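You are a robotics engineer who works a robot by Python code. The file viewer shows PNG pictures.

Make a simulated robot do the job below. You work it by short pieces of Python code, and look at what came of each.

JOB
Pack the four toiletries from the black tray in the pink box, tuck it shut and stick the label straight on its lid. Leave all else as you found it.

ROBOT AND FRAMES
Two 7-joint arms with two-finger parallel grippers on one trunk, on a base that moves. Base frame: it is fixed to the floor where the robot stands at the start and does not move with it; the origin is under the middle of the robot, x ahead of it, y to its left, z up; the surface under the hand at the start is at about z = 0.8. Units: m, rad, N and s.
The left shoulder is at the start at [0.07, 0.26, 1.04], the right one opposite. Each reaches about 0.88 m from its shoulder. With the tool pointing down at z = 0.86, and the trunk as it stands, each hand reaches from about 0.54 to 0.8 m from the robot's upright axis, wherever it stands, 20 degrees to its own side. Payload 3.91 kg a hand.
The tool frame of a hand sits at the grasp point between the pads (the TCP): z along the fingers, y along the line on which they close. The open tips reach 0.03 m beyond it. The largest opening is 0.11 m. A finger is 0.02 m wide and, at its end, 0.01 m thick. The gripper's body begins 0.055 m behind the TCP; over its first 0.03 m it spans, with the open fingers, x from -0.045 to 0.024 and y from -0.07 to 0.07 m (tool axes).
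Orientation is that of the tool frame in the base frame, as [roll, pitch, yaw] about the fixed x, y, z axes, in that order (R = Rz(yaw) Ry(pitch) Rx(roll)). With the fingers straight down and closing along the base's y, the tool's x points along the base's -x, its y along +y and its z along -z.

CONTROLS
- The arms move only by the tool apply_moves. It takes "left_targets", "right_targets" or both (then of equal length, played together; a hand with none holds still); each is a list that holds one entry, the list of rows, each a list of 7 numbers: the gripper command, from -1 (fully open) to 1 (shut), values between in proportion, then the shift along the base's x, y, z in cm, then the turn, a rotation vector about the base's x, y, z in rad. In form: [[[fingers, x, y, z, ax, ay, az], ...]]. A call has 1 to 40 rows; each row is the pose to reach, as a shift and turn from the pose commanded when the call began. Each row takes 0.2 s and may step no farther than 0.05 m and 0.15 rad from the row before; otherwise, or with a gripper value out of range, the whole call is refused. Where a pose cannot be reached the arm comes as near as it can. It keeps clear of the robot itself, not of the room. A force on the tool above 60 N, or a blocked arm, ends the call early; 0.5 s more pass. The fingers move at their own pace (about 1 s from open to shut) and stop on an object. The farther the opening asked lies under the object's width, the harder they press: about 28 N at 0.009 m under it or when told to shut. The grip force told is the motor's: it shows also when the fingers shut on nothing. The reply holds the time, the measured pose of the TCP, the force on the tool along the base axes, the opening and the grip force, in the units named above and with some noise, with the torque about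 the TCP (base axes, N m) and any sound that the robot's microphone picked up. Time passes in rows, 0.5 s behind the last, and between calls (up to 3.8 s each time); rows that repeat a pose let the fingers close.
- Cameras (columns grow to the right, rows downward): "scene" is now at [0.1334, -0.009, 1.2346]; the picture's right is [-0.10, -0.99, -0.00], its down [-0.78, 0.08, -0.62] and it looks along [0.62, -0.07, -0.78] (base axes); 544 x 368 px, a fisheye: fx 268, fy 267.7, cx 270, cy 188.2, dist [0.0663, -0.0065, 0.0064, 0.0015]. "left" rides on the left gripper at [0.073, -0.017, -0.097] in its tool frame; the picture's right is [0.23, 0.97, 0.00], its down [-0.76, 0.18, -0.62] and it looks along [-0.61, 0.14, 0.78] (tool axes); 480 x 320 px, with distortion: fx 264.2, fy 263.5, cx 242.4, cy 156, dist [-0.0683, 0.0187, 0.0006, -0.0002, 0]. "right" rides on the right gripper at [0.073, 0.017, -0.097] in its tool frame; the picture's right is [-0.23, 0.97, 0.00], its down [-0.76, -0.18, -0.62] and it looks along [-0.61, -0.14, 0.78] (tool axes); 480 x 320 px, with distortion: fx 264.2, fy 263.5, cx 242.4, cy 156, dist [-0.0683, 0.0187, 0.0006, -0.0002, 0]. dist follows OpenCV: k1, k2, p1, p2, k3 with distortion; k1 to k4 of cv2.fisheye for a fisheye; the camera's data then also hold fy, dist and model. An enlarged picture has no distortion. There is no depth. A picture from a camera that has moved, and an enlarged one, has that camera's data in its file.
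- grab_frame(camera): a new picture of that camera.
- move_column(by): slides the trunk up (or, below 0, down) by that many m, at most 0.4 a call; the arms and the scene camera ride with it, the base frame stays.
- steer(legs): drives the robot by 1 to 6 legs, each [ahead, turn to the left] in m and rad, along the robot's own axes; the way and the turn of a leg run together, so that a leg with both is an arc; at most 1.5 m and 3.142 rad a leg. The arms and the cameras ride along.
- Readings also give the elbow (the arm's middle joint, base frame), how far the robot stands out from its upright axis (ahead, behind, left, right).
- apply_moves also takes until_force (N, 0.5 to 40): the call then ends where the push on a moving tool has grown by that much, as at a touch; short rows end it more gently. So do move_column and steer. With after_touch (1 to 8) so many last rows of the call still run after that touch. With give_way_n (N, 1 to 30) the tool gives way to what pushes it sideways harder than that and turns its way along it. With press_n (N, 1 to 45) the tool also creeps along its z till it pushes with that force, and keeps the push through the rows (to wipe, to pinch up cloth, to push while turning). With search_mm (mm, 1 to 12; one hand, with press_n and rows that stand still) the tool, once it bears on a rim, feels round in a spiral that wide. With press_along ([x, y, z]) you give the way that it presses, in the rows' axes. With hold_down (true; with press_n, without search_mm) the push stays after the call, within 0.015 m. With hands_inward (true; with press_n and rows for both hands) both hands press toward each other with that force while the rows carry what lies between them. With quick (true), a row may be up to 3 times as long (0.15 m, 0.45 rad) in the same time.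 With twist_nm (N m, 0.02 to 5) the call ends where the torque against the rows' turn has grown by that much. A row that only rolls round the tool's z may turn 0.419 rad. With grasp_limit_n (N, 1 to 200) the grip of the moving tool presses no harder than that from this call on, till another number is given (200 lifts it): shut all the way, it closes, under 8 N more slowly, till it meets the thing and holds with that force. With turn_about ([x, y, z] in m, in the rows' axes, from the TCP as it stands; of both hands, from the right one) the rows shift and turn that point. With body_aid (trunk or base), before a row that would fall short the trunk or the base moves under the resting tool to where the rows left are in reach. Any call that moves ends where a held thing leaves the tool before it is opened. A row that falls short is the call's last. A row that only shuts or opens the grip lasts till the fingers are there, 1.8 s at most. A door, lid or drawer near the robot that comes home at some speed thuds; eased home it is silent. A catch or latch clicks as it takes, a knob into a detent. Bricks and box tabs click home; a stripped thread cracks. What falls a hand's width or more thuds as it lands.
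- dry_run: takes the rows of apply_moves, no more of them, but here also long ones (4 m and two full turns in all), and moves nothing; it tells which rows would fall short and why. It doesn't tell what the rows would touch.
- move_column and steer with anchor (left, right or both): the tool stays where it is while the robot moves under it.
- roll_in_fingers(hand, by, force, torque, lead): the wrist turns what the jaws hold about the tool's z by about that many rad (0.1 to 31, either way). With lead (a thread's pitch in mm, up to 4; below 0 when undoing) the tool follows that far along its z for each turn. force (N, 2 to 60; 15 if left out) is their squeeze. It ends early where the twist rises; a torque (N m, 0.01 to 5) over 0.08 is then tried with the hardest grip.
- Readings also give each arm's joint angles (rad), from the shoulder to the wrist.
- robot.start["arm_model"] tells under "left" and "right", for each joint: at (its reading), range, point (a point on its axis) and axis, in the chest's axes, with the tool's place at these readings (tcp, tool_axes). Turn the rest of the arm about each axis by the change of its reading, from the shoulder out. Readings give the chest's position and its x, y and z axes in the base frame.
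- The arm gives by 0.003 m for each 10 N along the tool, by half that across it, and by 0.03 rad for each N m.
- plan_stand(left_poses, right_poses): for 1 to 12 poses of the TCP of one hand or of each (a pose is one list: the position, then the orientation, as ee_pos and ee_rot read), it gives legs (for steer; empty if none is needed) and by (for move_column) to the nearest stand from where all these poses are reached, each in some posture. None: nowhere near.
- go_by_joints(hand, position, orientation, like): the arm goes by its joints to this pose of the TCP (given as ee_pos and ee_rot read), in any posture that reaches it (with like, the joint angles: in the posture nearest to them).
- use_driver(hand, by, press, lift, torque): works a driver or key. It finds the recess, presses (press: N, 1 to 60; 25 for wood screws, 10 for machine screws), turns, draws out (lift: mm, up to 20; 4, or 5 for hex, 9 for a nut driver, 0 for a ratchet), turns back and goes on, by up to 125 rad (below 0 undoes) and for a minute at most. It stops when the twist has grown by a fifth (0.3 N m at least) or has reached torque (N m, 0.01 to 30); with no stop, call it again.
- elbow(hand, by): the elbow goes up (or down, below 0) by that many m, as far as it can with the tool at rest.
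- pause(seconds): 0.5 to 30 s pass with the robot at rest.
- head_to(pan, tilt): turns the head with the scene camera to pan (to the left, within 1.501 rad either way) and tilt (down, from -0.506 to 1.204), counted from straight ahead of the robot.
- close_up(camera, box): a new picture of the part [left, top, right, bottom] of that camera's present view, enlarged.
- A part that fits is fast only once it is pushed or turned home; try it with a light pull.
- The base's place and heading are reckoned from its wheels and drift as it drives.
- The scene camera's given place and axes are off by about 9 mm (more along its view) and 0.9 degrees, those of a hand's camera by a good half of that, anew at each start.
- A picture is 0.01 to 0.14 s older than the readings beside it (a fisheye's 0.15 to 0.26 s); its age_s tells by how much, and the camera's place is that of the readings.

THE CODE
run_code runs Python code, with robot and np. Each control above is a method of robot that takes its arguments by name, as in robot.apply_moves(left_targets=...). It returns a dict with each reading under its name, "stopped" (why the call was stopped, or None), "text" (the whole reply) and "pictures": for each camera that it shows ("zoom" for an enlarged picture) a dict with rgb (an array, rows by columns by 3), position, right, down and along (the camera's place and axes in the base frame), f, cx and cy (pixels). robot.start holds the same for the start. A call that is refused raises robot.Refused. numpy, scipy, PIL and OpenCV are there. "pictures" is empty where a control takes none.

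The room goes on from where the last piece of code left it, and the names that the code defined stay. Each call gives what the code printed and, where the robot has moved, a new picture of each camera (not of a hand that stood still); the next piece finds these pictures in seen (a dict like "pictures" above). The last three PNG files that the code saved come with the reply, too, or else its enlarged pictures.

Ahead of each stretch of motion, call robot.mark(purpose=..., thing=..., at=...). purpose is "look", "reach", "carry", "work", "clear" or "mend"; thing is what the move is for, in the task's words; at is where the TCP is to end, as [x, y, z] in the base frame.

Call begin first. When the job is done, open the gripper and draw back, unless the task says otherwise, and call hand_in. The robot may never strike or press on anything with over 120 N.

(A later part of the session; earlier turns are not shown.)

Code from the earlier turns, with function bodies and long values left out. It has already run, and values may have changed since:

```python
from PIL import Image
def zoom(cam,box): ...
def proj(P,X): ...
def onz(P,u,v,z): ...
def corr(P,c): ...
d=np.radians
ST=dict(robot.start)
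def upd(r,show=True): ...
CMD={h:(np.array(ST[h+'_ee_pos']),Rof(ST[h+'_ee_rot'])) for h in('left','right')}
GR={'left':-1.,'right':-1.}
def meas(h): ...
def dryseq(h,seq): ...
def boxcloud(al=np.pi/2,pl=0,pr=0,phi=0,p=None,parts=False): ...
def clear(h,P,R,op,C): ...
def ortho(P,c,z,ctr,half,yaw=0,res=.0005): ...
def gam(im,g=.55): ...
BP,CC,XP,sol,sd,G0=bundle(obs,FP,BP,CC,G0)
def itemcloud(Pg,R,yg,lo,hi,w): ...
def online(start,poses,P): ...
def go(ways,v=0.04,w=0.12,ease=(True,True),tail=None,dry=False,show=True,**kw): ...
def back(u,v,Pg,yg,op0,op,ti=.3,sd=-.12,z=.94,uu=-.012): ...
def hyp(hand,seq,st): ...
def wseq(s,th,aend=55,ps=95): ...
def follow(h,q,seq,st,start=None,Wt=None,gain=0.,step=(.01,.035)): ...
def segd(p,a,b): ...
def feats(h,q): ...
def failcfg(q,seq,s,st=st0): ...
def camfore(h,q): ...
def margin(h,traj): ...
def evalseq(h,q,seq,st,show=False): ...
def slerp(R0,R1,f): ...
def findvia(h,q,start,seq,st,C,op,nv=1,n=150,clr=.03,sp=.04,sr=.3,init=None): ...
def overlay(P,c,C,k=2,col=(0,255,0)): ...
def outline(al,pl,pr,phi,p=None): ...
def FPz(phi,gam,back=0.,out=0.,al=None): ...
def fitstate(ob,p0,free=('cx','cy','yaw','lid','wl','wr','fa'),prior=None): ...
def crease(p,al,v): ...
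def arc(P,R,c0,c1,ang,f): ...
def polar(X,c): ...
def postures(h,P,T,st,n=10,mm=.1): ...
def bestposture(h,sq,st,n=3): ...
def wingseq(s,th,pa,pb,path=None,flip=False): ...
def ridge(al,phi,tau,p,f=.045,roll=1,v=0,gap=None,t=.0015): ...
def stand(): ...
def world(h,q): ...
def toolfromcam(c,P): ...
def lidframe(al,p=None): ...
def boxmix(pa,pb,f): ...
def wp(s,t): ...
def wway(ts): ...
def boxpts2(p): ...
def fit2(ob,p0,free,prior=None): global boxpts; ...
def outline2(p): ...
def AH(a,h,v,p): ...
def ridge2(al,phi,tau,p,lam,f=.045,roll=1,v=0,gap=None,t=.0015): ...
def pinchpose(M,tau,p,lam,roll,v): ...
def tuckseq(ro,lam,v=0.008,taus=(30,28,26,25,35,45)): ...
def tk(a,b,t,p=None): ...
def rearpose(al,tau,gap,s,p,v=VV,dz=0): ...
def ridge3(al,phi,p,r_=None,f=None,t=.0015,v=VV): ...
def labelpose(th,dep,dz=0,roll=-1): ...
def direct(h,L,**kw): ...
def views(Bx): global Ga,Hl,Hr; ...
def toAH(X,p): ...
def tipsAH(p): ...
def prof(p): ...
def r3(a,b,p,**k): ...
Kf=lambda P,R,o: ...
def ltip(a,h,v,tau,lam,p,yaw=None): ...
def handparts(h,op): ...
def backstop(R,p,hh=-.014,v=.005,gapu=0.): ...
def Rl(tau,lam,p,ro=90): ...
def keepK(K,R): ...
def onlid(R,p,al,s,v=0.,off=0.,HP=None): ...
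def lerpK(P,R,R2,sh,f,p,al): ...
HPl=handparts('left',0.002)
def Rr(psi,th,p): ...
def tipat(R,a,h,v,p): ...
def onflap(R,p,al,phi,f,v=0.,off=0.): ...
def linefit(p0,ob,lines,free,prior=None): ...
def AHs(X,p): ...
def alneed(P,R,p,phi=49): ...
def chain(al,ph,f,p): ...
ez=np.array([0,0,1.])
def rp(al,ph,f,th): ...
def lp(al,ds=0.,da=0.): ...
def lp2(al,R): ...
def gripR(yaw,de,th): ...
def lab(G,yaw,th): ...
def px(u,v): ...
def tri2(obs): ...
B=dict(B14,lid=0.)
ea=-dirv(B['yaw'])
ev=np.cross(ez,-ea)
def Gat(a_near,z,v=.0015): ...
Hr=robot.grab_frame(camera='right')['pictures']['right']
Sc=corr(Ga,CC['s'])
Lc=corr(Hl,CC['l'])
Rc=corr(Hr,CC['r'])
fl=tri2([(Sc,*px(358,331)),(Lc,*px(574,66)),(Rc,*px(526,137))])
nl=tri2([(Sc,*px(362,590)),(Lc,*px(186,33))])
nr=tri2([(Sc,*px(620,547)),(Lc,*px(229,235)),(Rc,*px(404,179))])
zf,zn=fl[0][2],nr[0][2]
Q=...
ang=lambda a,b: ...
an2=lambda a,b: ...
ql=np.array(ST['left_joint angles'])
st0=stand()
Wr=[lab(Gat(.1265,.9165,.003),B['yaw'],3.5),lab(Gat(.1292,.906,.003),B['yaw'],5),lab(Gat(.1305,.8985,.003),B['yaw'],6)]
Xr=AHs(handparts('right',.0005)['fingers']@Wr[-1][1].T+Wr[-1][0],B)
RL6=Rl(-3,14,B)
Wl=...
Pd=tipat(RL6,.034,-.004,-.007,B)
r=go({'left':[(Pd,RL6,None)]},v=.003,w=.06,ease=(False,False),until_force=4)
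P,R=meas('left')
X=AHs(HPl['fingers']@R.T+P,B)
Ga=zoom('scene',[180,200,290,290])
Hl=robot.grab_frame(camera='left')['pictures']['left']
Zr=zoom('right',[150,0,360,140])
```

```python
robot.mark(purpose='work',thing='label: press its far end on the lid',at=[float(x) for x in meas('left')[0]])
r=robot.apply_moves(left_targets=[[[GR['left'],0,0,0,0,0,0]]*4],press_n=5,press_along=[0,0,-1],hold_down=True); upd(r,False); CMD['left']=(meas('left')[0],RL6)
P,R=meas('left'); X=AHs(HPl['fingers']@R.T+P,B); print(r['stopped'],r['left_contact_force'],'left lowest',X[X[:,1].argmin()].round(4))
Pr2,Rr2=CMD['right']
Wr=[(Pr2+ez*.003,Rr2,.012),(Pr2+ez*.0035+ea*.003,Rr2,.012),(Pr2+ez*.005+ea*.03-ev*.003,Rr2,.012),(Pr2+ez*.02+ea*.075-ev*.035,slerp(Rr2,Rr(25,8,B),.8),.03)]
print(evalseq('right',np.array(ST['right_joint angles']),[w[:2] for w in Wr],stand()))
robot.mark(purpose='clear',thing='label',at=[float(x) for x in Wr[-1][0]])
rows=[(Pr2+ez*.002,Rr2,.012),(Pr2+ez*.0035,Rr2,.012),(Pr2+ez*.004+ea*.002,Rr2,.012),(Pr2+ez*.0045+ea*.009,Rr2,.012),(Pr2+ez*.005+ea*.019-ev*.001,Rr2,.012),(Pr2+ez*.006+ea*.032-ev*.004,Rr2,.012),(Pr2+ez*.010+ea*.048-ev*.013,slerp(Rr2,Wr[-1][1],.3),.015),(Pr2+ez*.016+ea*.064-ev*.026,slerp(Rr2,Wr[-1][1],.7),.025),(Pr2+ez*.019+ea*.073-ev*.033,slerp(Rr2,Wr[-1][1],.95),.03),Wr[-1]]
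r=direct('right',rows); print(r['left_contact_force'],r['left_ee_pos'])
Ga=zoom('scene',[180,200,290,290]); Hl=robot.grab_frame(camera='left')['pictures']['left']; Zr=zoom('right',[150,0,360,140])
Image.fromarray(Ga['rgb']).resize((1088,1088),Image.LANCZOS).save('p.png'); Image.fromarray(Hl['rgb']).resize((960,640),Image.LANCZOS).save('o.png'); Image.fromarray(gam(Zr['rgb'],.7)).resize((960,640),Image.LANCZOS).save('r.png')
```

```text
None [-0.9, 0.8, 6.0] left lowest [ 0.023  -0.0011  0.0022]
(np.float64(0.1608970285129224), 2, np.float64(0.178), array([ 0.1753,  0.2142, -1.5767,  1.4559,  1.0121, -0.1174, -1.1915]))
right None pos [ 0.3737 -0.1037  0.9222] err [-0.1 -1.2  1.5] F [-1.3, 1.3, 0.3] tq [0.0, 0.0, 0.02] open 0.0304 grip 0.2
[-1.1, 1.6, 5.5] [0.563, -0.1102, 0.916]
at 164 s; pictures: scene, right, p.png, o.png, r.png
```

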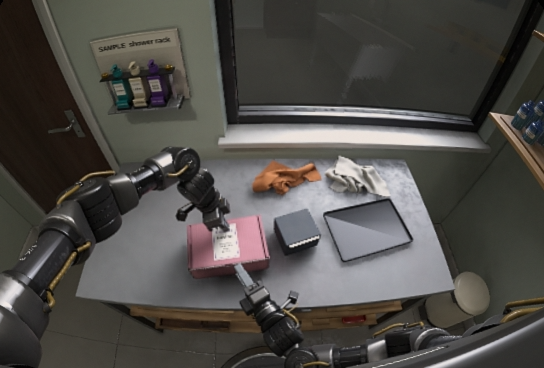

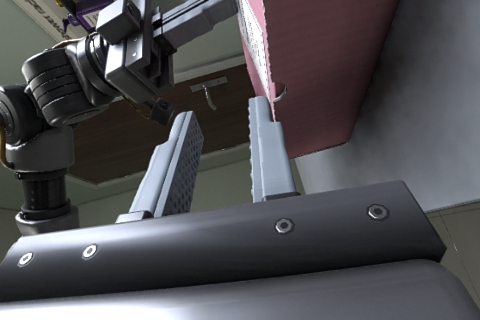

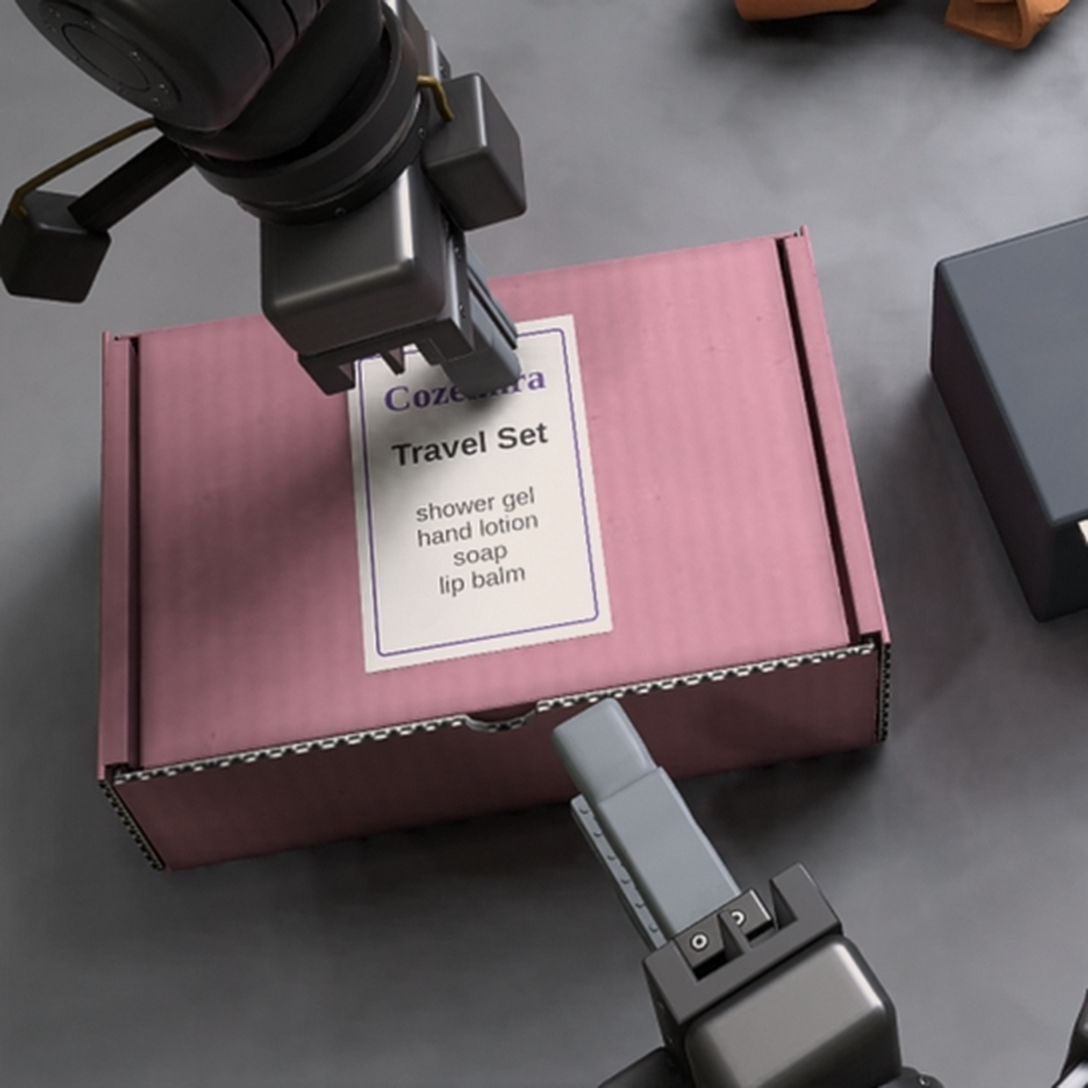

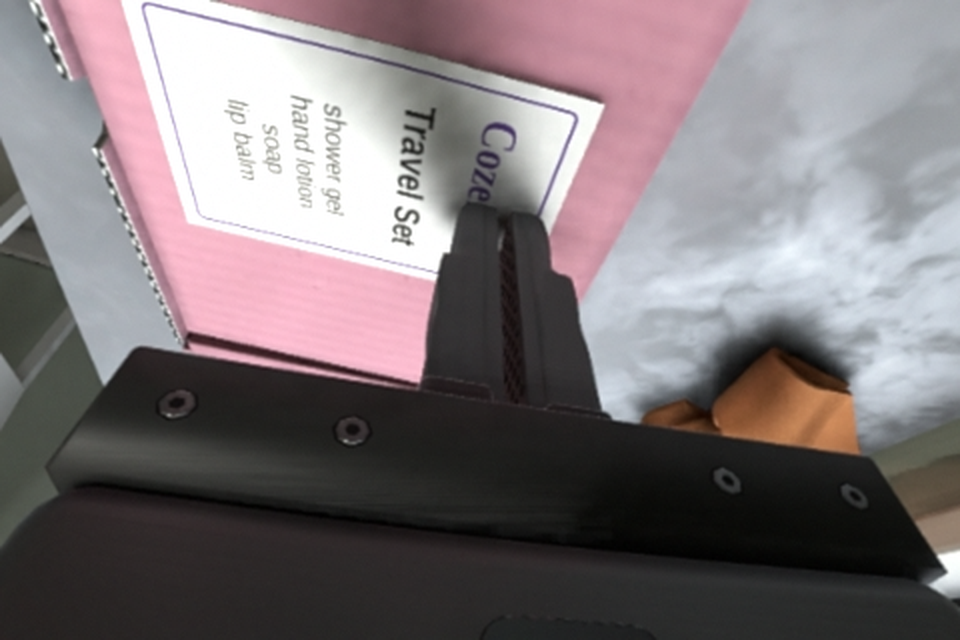

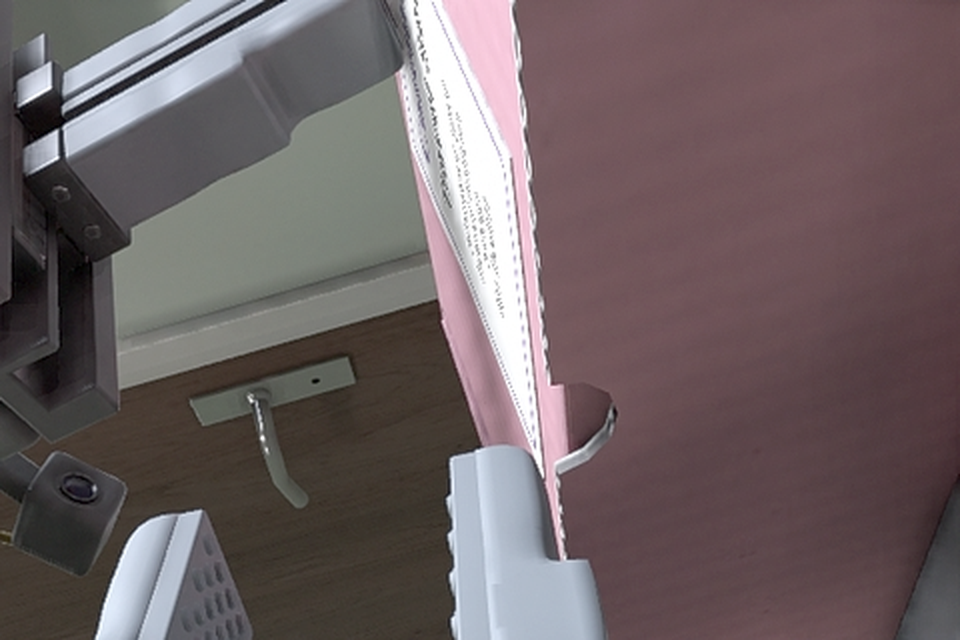

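```python
RL7=Rl(1,14,B)
def dab(a,hs):
    P0=meas('left')[0]; CMD['left']=(P0,CMD['left'][1]); Pt=tipat(RL7,a,hs+.0026+.0015,-.007,B)
    robot.mark(purpose='work',thing='label: press it flat on the lid',at=[float(x) for x in Pt])
    go({'left':[(P0+ez*.008+(Pt-P0)*.1,slerp(CMD['left'][1],RL7,.3),None),(Pt+ez*.008-(Pt-P0)*.1,RL7,None),(Pt,RL7,None)]},v=.011,w=.06)
    r=robot.apply_moves(left_targets=[[[GR['left'],0,0,0,0,0,0]]*5],press_n=5,press_along=[0,0,-1]); upd(r,False); CMD['left']=(meas('left')[0],RL7)
    P,R=meas('left'); X=AHs(HPl['fingers']@R.T+P,B); print(r['stopped'],r['left_contact_force'],'left lowest',X[X[:,1].argmin()].round(4)); print([l for l in r['text'].split('\n') if not l.startswith(('left','right','time_s','trunk','robot x','stands','chest','head','stopped'))])
dab(.074,-.0022)
dab(.113,-.0035)
Ga=zoom('scene',[180,200,290,290]); Hl=robot.grab_frame(camera='left')['pictures']['left']; Zr=zoom('right',[150,0,360,140])
Image.fromarray(Ga['rgb']).resize((1088,1088),Image.LANCZOS).save('p.png'); Image.fromarray(Hl['rgb']).resize((960,640),Image.LANCZOS).save('o.png'); Image.fromarray(gam(Zr['rgb'],.7)).resize((960,640),Image.LANCZOS).save('r.png')
```

```text
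left stopped:  pos [ 0.5217 -0.0985  0.915 ] err mm [-0.4  0.7 -1.1] rot err [-0.     0.001 -0.004] F [0.2, 1.5, 0.0] tq [0.01, -0.02, 0.0] open 0.0026 grip 0.3 q [1.007, 0.274, -1.442, 1.241, -1.121, -0.36, 0.867] chest 1.4216
None [0.0, 1.3, 4.4] left lowest [ 0.0855 -0.0021  0.0033]
[]
left stopped:  pos [ 0.4832 -0.0904  0.9125] err mm [-1.1 -0.9 -2.3] rot err [-0.     0.001 -0.004] F [0.2, -0.6, 2.4] tq [-0.02, -0.05, 0.01] open 0.0029 grip 0.3 q [0.96, 0.314, -1.435, 1.405, -1.14, -0.443, 0.965] chest 1.4217
None [0.4, 0.7, 4.9] left lowest [ 0.1249 -0.0044  0.0016]
[]
at 170 s; pictures: scene, left, p.png, o.png, r.png
```

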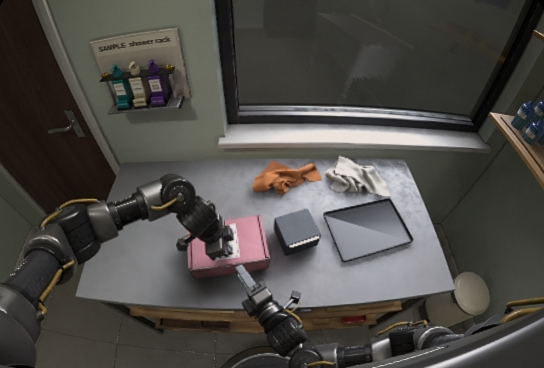

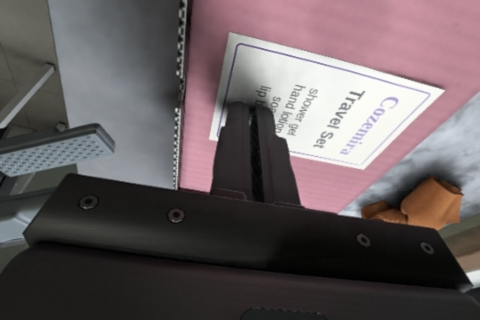

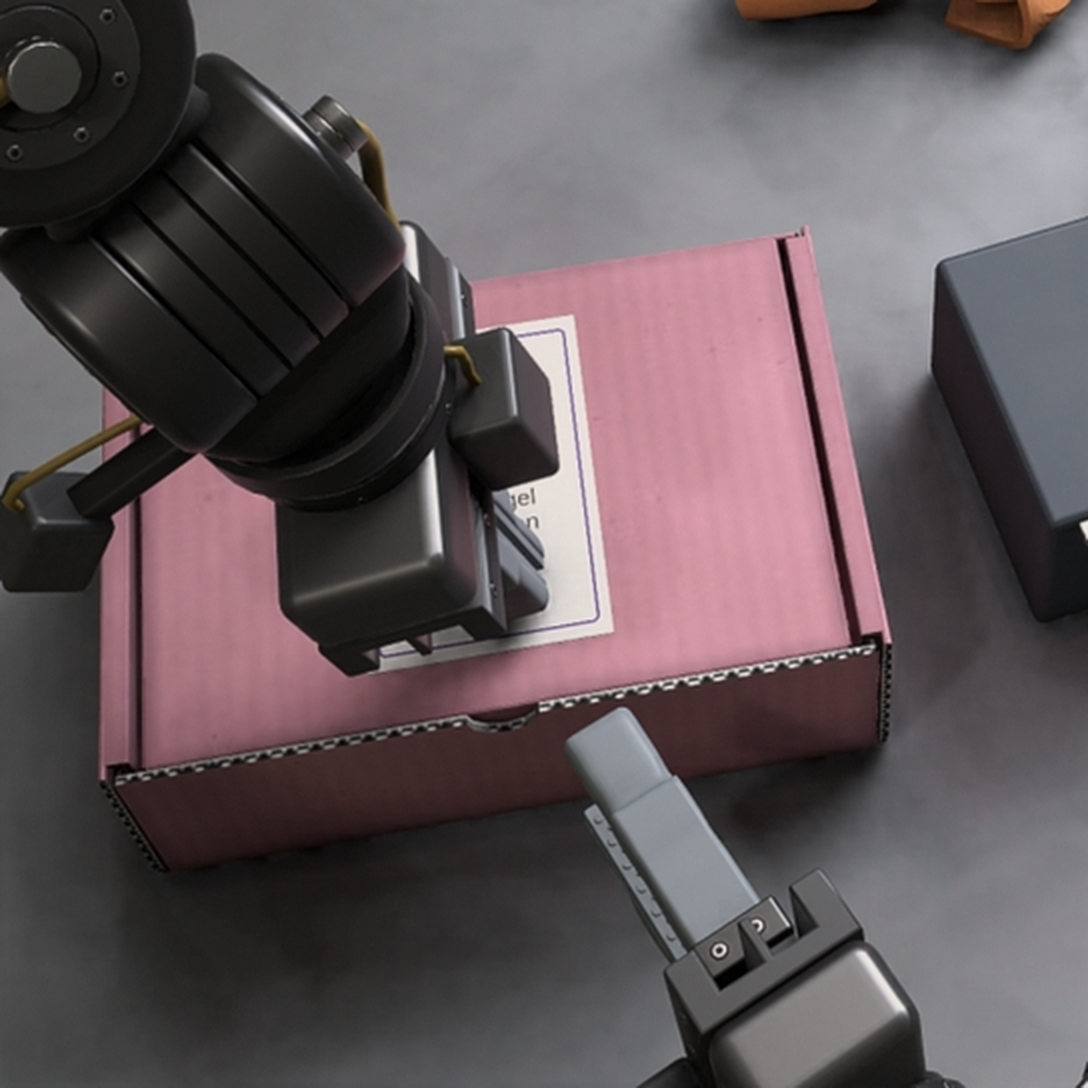

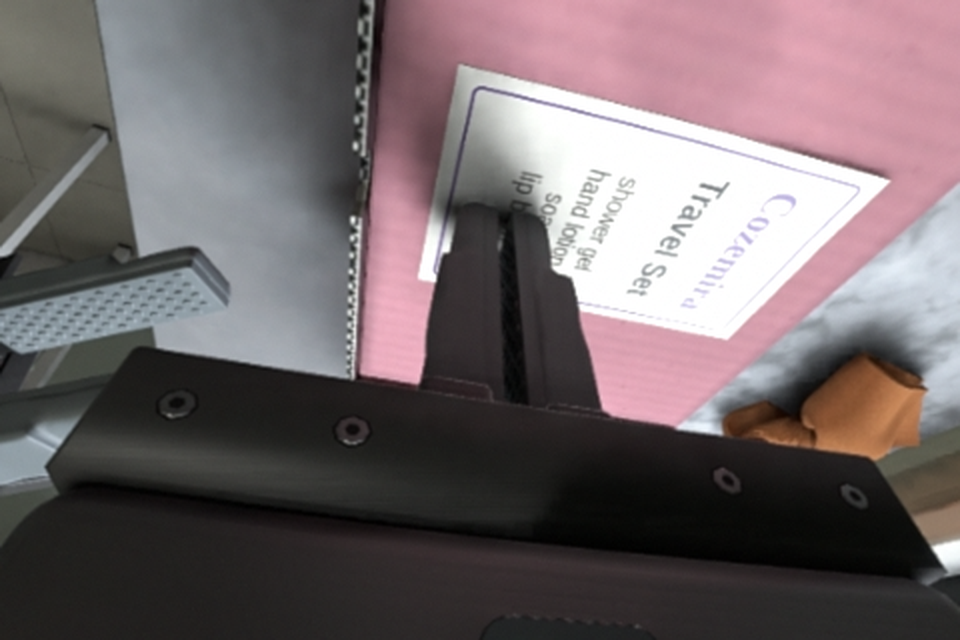

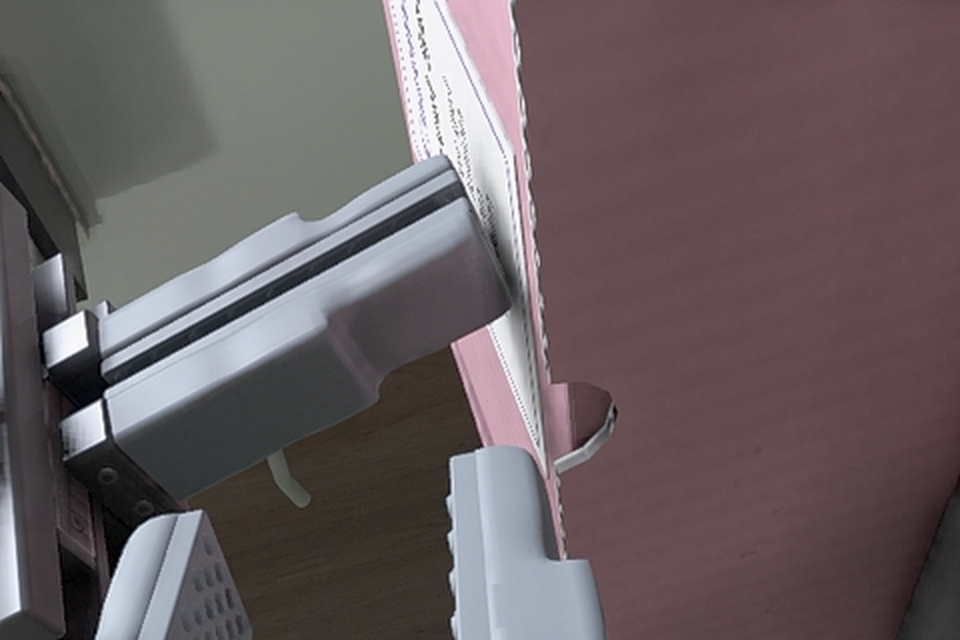

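```python
Z1=zoom('left',[300,40,480,160]); Z2=zoom('right',[200,0,290,60]); Z3=zoom('left',[200,10,380,130])
Image.fromarray(Z1['rgb']).resize((960,640),Image.LANCZOS).save('p.png'); Image.fromarray(Z2['rgb']).resize((960,640),Image.LANCZOS).save('r.png'); Image.fromarray(Z3['rgb']).resize((960,640),Image.LANCZOS).save('o.png')
```

```text
at 170 s; pictures: p.png, r.png, o.png
```

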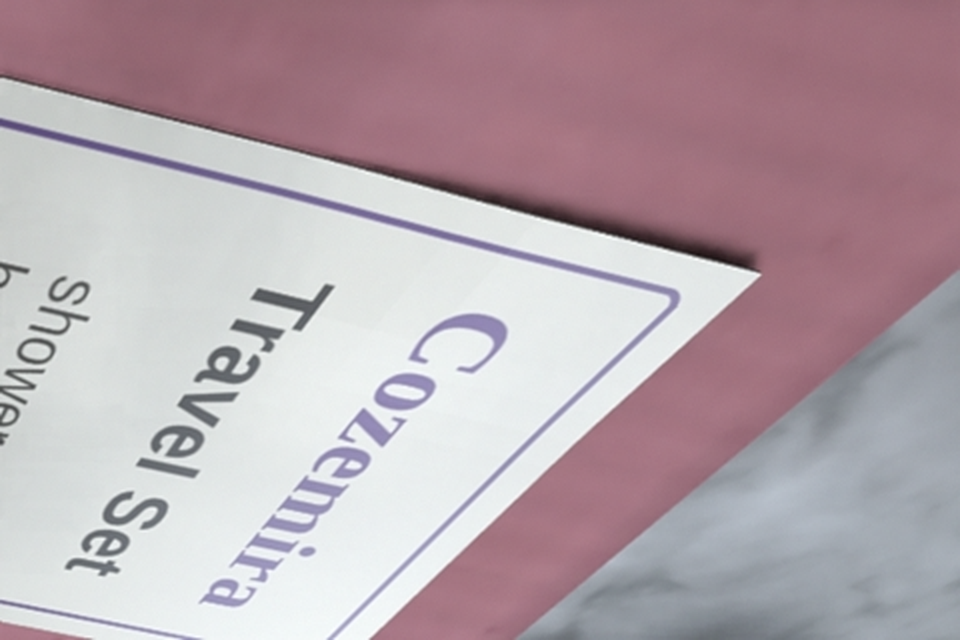

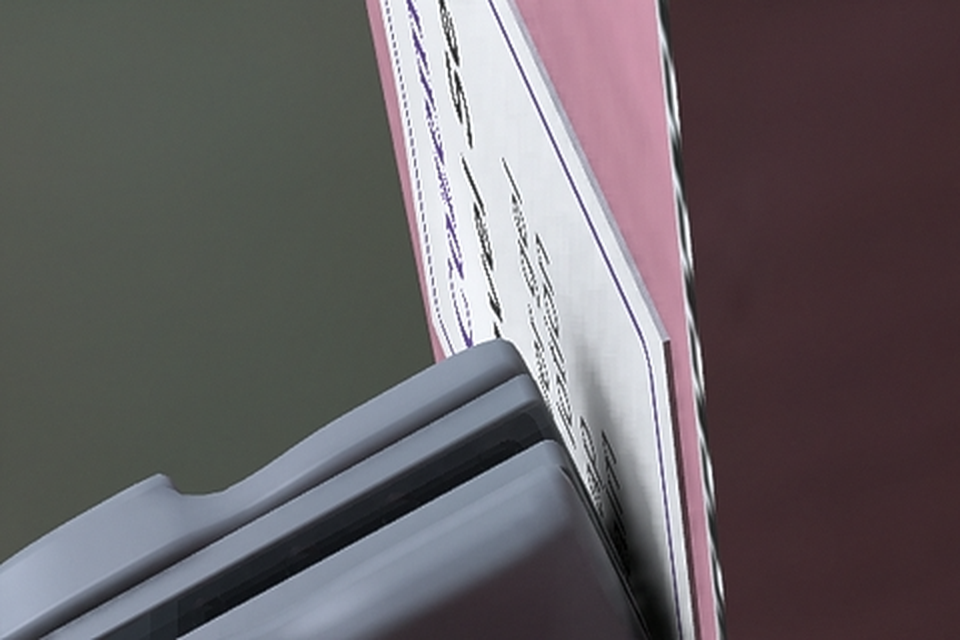

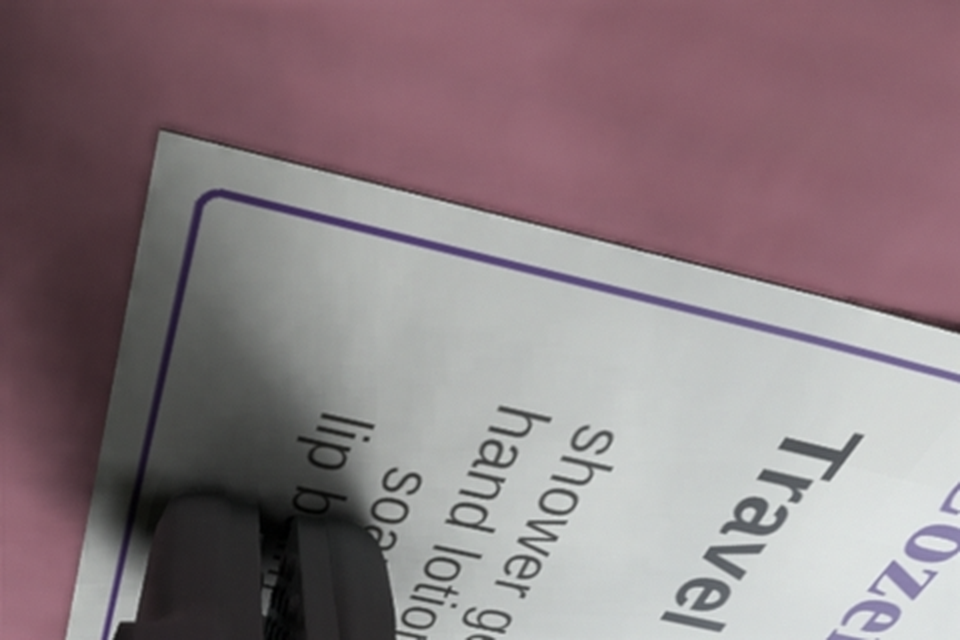

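```python
Sc=corr(Ga,CC['s'])
for n,(u,v),z in(('fr',(574,315),.8855),('nr',(612,632),.883),('nl',(367,673),.883)): print(n,toAH(onz(Sc,*px(u,v),z),B).round(4))
def dab2(a,v,hs,R,N=5,lift=.009):
    P0=meas('left')[0]; CMD['left']=(P0,CMD['left'][1]); F=HPl['fingers']@R.T; K=F[np.argmin(F[:,2])]; Pt=AH(a,hs+.003,v,B)-K
    robot.mark(purpose='work',thing='label: press its corner on the lid',at=[float(x) for x in Pt])
    go({'left':[(P0+ez*lift+(Pt-P0)*.08,slerp(CMD['left'][1],R,.2),None),(Pt+ez*lift-(Pt-P0)*.08,R,None),(Pt,R,None)]},v=.018,w=.06)
    r=robot.apply_moves(left_targets=[[[GR['left'],0,0,0,0,0,0]]*6],press_n=N,press_along=[0,0,-1]); upd(r,False); CMD['left']=(meas('left')[0],R)
    P,R=meas('left'); X=AHs(HPl['fingers']@R.T+P,B); print(r['stopped'],r['left_contact_force'],'left lowest',X[X[:,1].argmin()].round(4))
dab2(.023,.031,-.001,RL6,N=6)
Ga=zoom('scene',[180,200,290,290]); Z1=zoom('left',[150,20,360,160]); Z2=zoom('right',[200,0,290,60])
Image.fromarray(Ga['rgb']).resize((1088,1088),Image.LANCZOS).save('p.png'); Image.fromarray(Z1['rgb']).resize((960,640),Image.LANCZOS).save('o.png'); Image.fromarray(Z2['rgb']).resize((960,640),Image.LANCZOS).save('r.png')
```

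```text
fr [ 0.0194  0.0004 -0.0357]
nr [ 0.1329 -0.0021 -0.0351]
nl [ 0.1326 -0.0021  0.0399]
left stopped:  pos [ 0.5696 -0.0832  0.9176] err mm [-0.3 -1.1 -1.5] rot err [ 0.001 -0.001 -0.004] F [0.1, 0.4, -0.4] tq [-0.03, 0.0, 0.0] open 0.0028 grip 0.0 q [1.07, 0.236, -1.44, 0.97, -1.162, -0.182, 0.686] chest 1.4224
None [-1.2, -0.1, 5.9] left lowest [ 0.0224 -0.0018  0.0311]
at 173 s; pictures: scene, left, p.png, o.png, r.png
```

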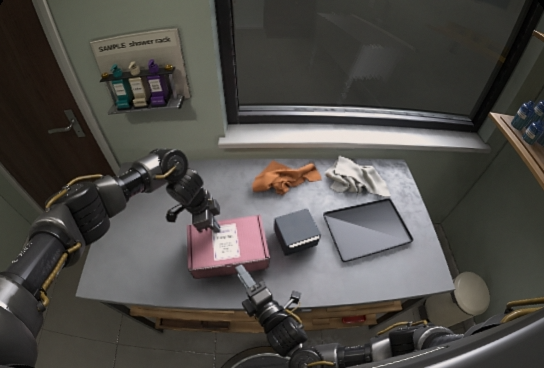

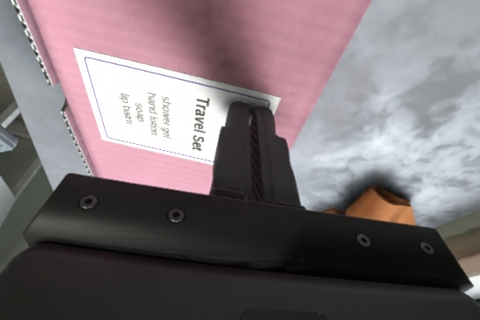

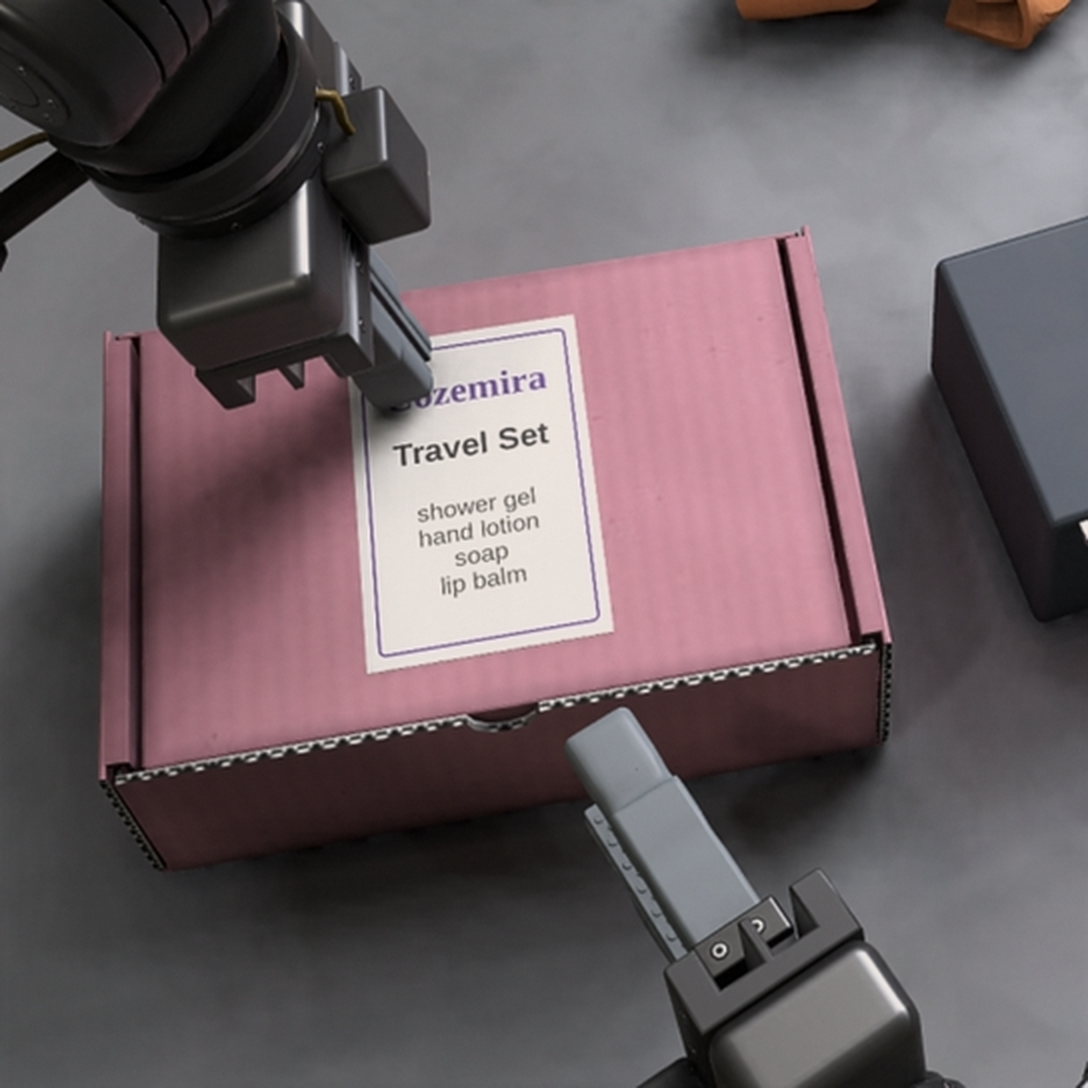

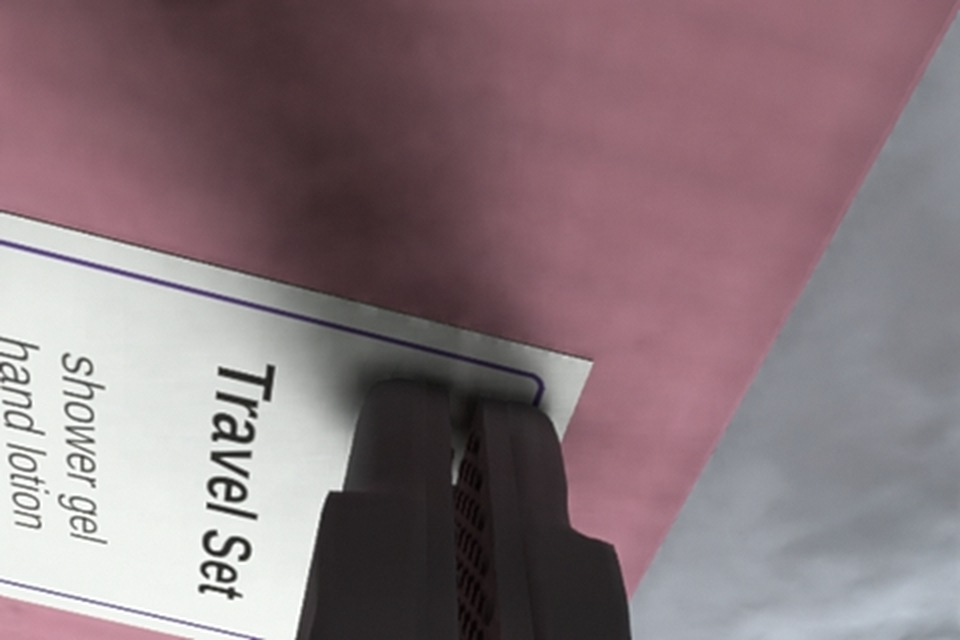

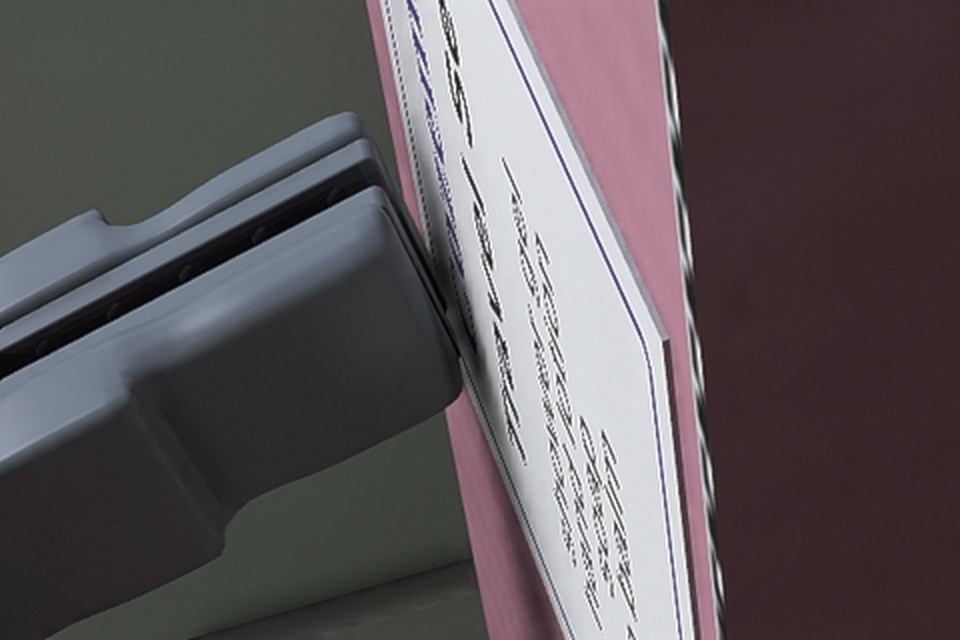

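```python
from scipy.ndimage import map_coordinates
def edgeprof(P,c,pts,nrm,rad=.004):
    Q=corr(P,CC[c]); im=P['rgb'][...,1].astype(float); out=[]
    t=np.linspace(-rad,rad,81)
    for X in pts:
        uv=proj(Q,X+t[:,None]*nrm); g=map_coordinates(im,[uv[:,1],uv[:,0]],order=3); lo,hi=g[:10].mean(),g[-25:].max(); m=(lo+hi)/2; i=np.argmax(g>m); out.append(t[i-1]+(t[i]-t[i-1])*(m-g[i-1])/(g[i]-g[i-1]))
    return np.array(out)
vs=np.arange(.036,-.034,-.003)
print((vs*1000).round()); print((1000*edgeprof(Hl,'l',[AH(.0195,.0004,v,B) for v in vs],ea,.005)).round(2))
```

```text
[ 36.  33.  30.  27.  24.  21.  18.  15.  12.   9.   6.   3.  -0.  -3.  -6.  -9. -12. -15. -18. -21. -24. -27. -30. -33.]
[3.31 3.48 3.54 3.71 3.79 3.95 4.07 4.21 4.17 4.11 4.06 4.19 4.25 4.25 4.11 4.17 4.06 4.18 4.3  4.26 4.17 4.15 4.11 3.78]
at 173 s; pictures: none, as the robot has not moved
```

```python
Pr_,Rr_=meas('right'); RC={'r':np.vstack(list(handparts('right',.03).values()))@Rr_.T+Pr_}
F=HPl['fingers']@RL7.T; K=F[np.argmin(F[:,2])]; cl_=clear('left',AH(.119,-.004,-.021,B)-K,RL7,.003,RC); print({k:round(float(v),3) for k,v in cl_.items()})
assert min(cl_.values())>.012
def dab3(a,v,hs,R,N=5.5,lift=.007):
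    P0=meas('left')[0]; CMD['left']=(P0,CMD['left'][1]); F=HPl['fingers']@R.T; K=F[np.argmin(F[:,2])]; Pt=AH(a,hs+.0026,v,B)-K
    robot.mark(purpose='work',thing='label: press its edges on the lid',at=[float(x) for x in Pt])
    go({'left':[(P0+ez*lift+(Pt-P0)*.12,slerp(CMD['left'][1],R,.2),None),(Pt+ez*(lift-.001)-(Pt-P0)*.12,R,None),(Pt,R,None)]},v=.014,w=.06,show=False)
    r=robot.apply_moves(left_targets=[[[GR['left'],0,0,0,0,0,0]]*4],press_n=N,press_along=[0,0,-1]); upd(r,False); CMD['left']=(meas('left')[0],R)
    P,R=meas('left'); X=AHs(HPl['fingers']@R.T+P,B); print(r['stopped'],r['left_contact_force'],'left lowest',X[X[:,1].argmin()].round(4))
    return r
for a,v,hs in((.081,.031,-.0024),(.119,.031,-.004),(.119,-.021,-.004),(.081,-.021,-.0024),(.042,-.021,-.0016)):
    r=dab3(a,v,hs,RL7)
    if r['stopped'] or r['left_contact_force'][2]>12: break
Ga=zoom('scene',[180,200,290,290]); Hl=robot.grab_frame(camera='left')['pictures']['left']; Z2=zoom('right',[180,0,330,100])
Image.fromarray(Ga['rgb']).resize((1088,1088),Image.LANCZOS).save('p.png'); Image.fromarray(Hl['rgb']).resize((960,640),Image.LANCZOS).save('o.png'); Image.fromarray(Z2['rgb']).resize((960,640),Image.LANCZOS).save('r.png')
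```

```text
{'fingers-r': 0.059, 'body-r': 0.031, 'wrist-r': 0.085, 'cam-r': 0.106, 'table': 0.081}
None [-1.8, 1.0, 3.8] left lowest [ 0.0811 -0.0023  0.0309]
None [-0.8, 1.1, 4.8] left lowest [ 0.1178 -0.0047  0.0314]
None [0.1, 1.1, 6.7] left lowest [ 0.1196 -0.0039 -0.0208]
None [-1.3, 1.2, 5.5] left lowest [ 0.0815 -0.0031 -0.0213]
None [0.2, 0.9, 4.9] left lowest [ 0.0416 -0.0023 -0.0201]
at 186 s; pictures: scene, left, p.png, o.png, r.png
```

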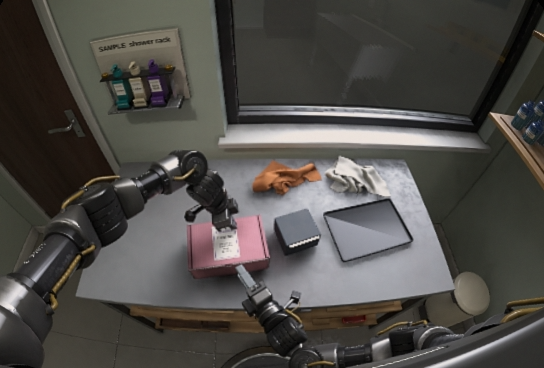

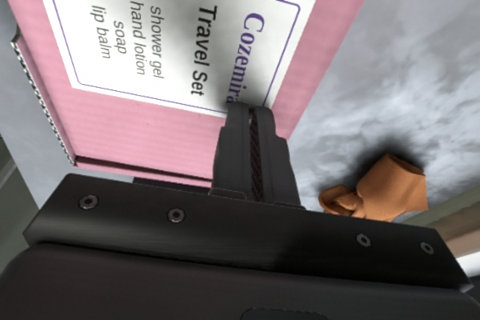

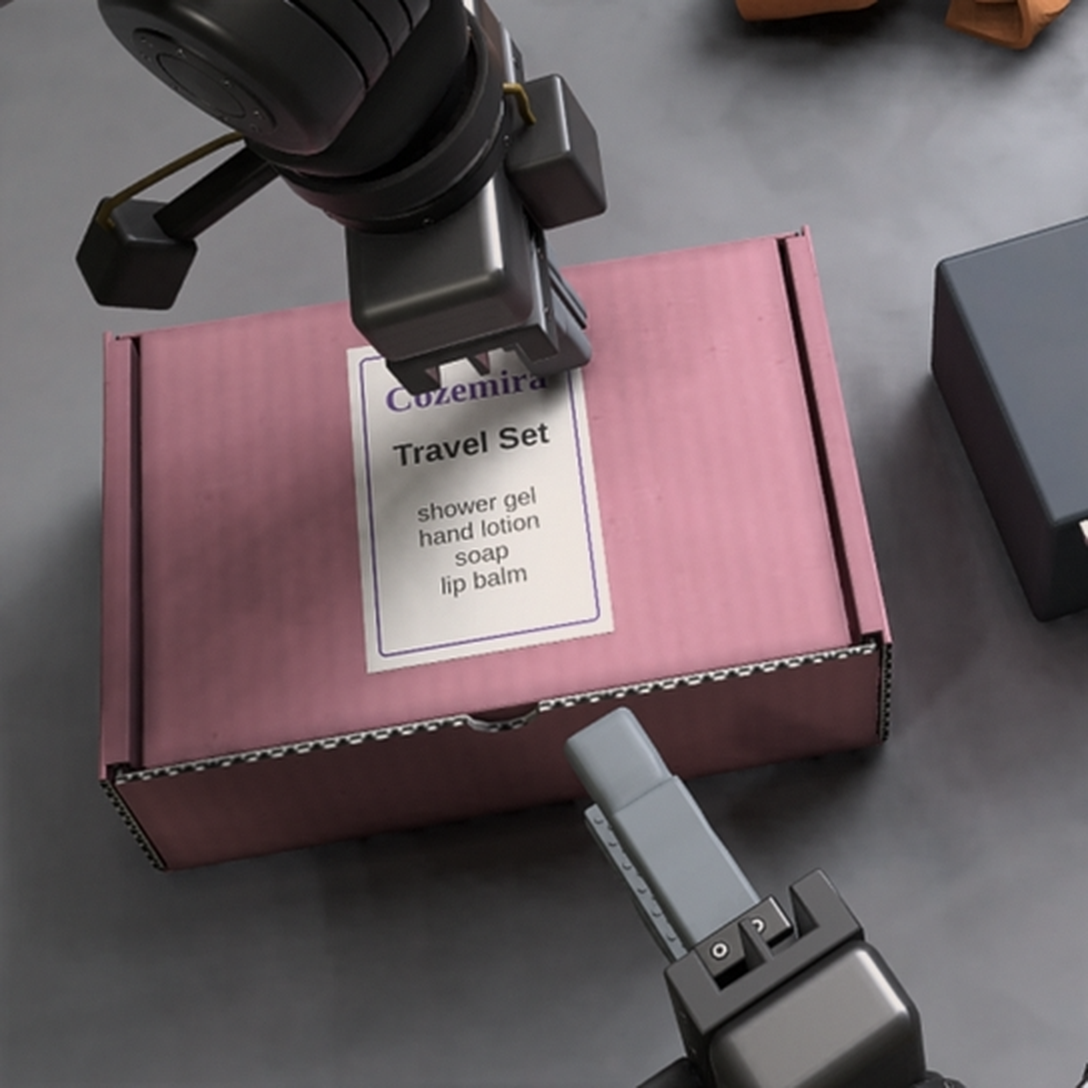

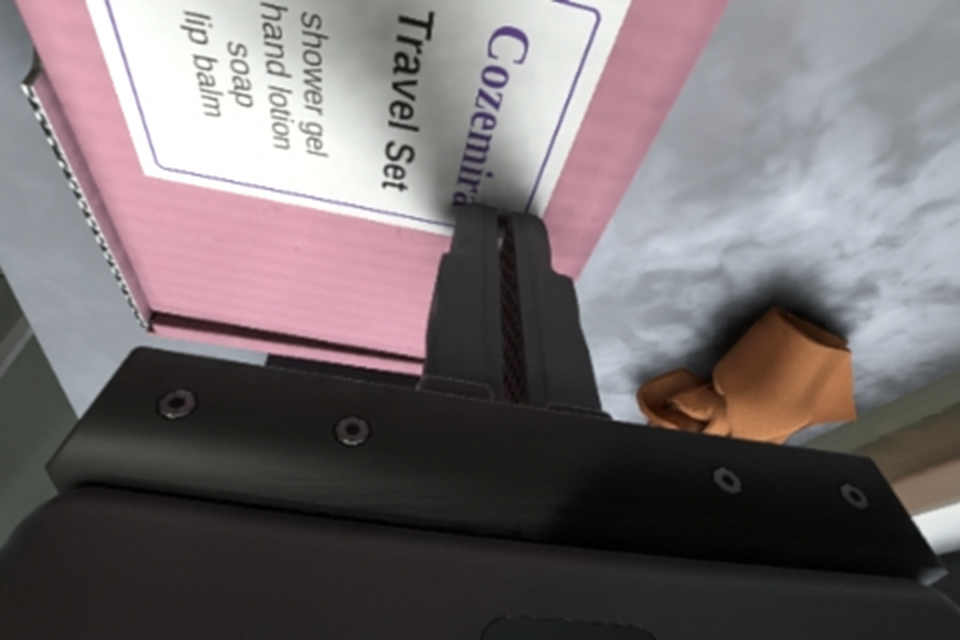

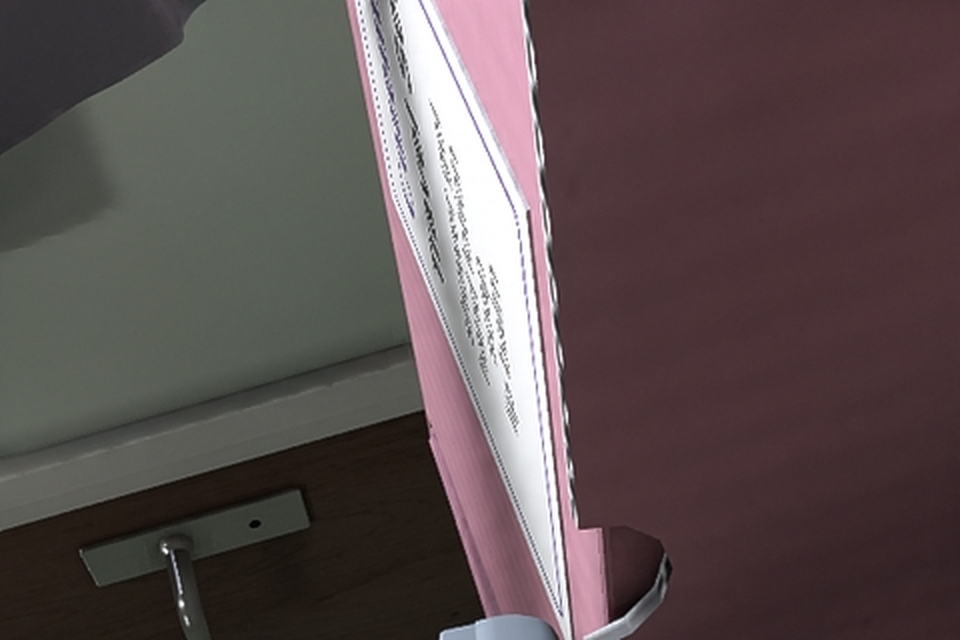

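```python
RLe=Rl(3,28,B); RRe=Rr(25,14,B)
Pl_=meas('left')[0]; CMD['left']=(Pl_,RL7); Pr_,Rr_=CMD['right']
Wl=[(Pl_+ez*.035+ev*.008,slerp(RL7,RLe,.2),.006),(tipat(RLe,.07,.14,.15,B),RLe,.11)]
Wr=[(Pr_+ea*.012-ev*.02+ez*.018,slerp(Rr_,RRe,.25),.04),(np.array([.30,-.215,1.01]),RRe,.11)]
st0=stand(); print(evalseq('left',np.array(ST['left_joint angles']),[w[:2] for w in Wl],st0),evalseq('right',np.array(ST['right_joint angles']),[w[:2] for w in Wr],st0))
robot.mark(purpose='clear',thing='pink box',at=[float(x) for x in Wl[-1][0]])
r=go({'left':Wl,'right':Wr},v=.028,w=.08)
Ga=zoom('scene',[180,200,290,290]); Image.fromarray(Ga['rgb']).resize((1088,1088),Image.LANCZOS).save('p.png')
Image.fromarray(ortho(Ga,'s',.884,(B['cx'],B['cy']),.14,B['yaw'],.0003)).save('o.png')
Gw=zoom('scene',[180,140,430,300]); Image.fromarray(Gw['rgb']).resize((1088,1088),Image.LANCZOS).save('r.png')
```

```text
(np.float64(0.2520317830307446), 5, np.float64(0.173), array([ 1.0135,  0.8219, -1.1454,  1.7207, -1.2087, -0.0861,  0.8329])) (np.float64(0.3984617145497915), 4, np.float64(0.174), array([ 0.1809,  0.6554, -1.6001,  2.1148,  1.0083, -0.3268, -1.3812]))
left stopped:  pos [0.5653 0.0597 1.0498] err mm [-0.3  1.  -1.7] rot err [ 0.002  0.001 -0.002] F [0.0, -0.1, 0.0] tq [0.02, -0.02, 0.01] open 0.1097 grip 0.0 q [0.991, 0.817, -1.112, 1.714, -1.229, -0.096, 0.82] chest 1.4216
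right stopped:  pos [ 0.3002 -0.2168  1.0116] err mm [ 0.2 -1.8  1.6] rot err [ 0.007  0.001 -0.001] F [0.7, 0.3, 1.0] tq [0.01, 0.02, -0.02] open 0.1098 grip 0.1 q [0.188, 0.658, -1.611, 2.122, 1.018, -0.33, -1.377] chest 1.4216
at 189 s; pictures: scene, right, left, p.png, o.png, r.png
```

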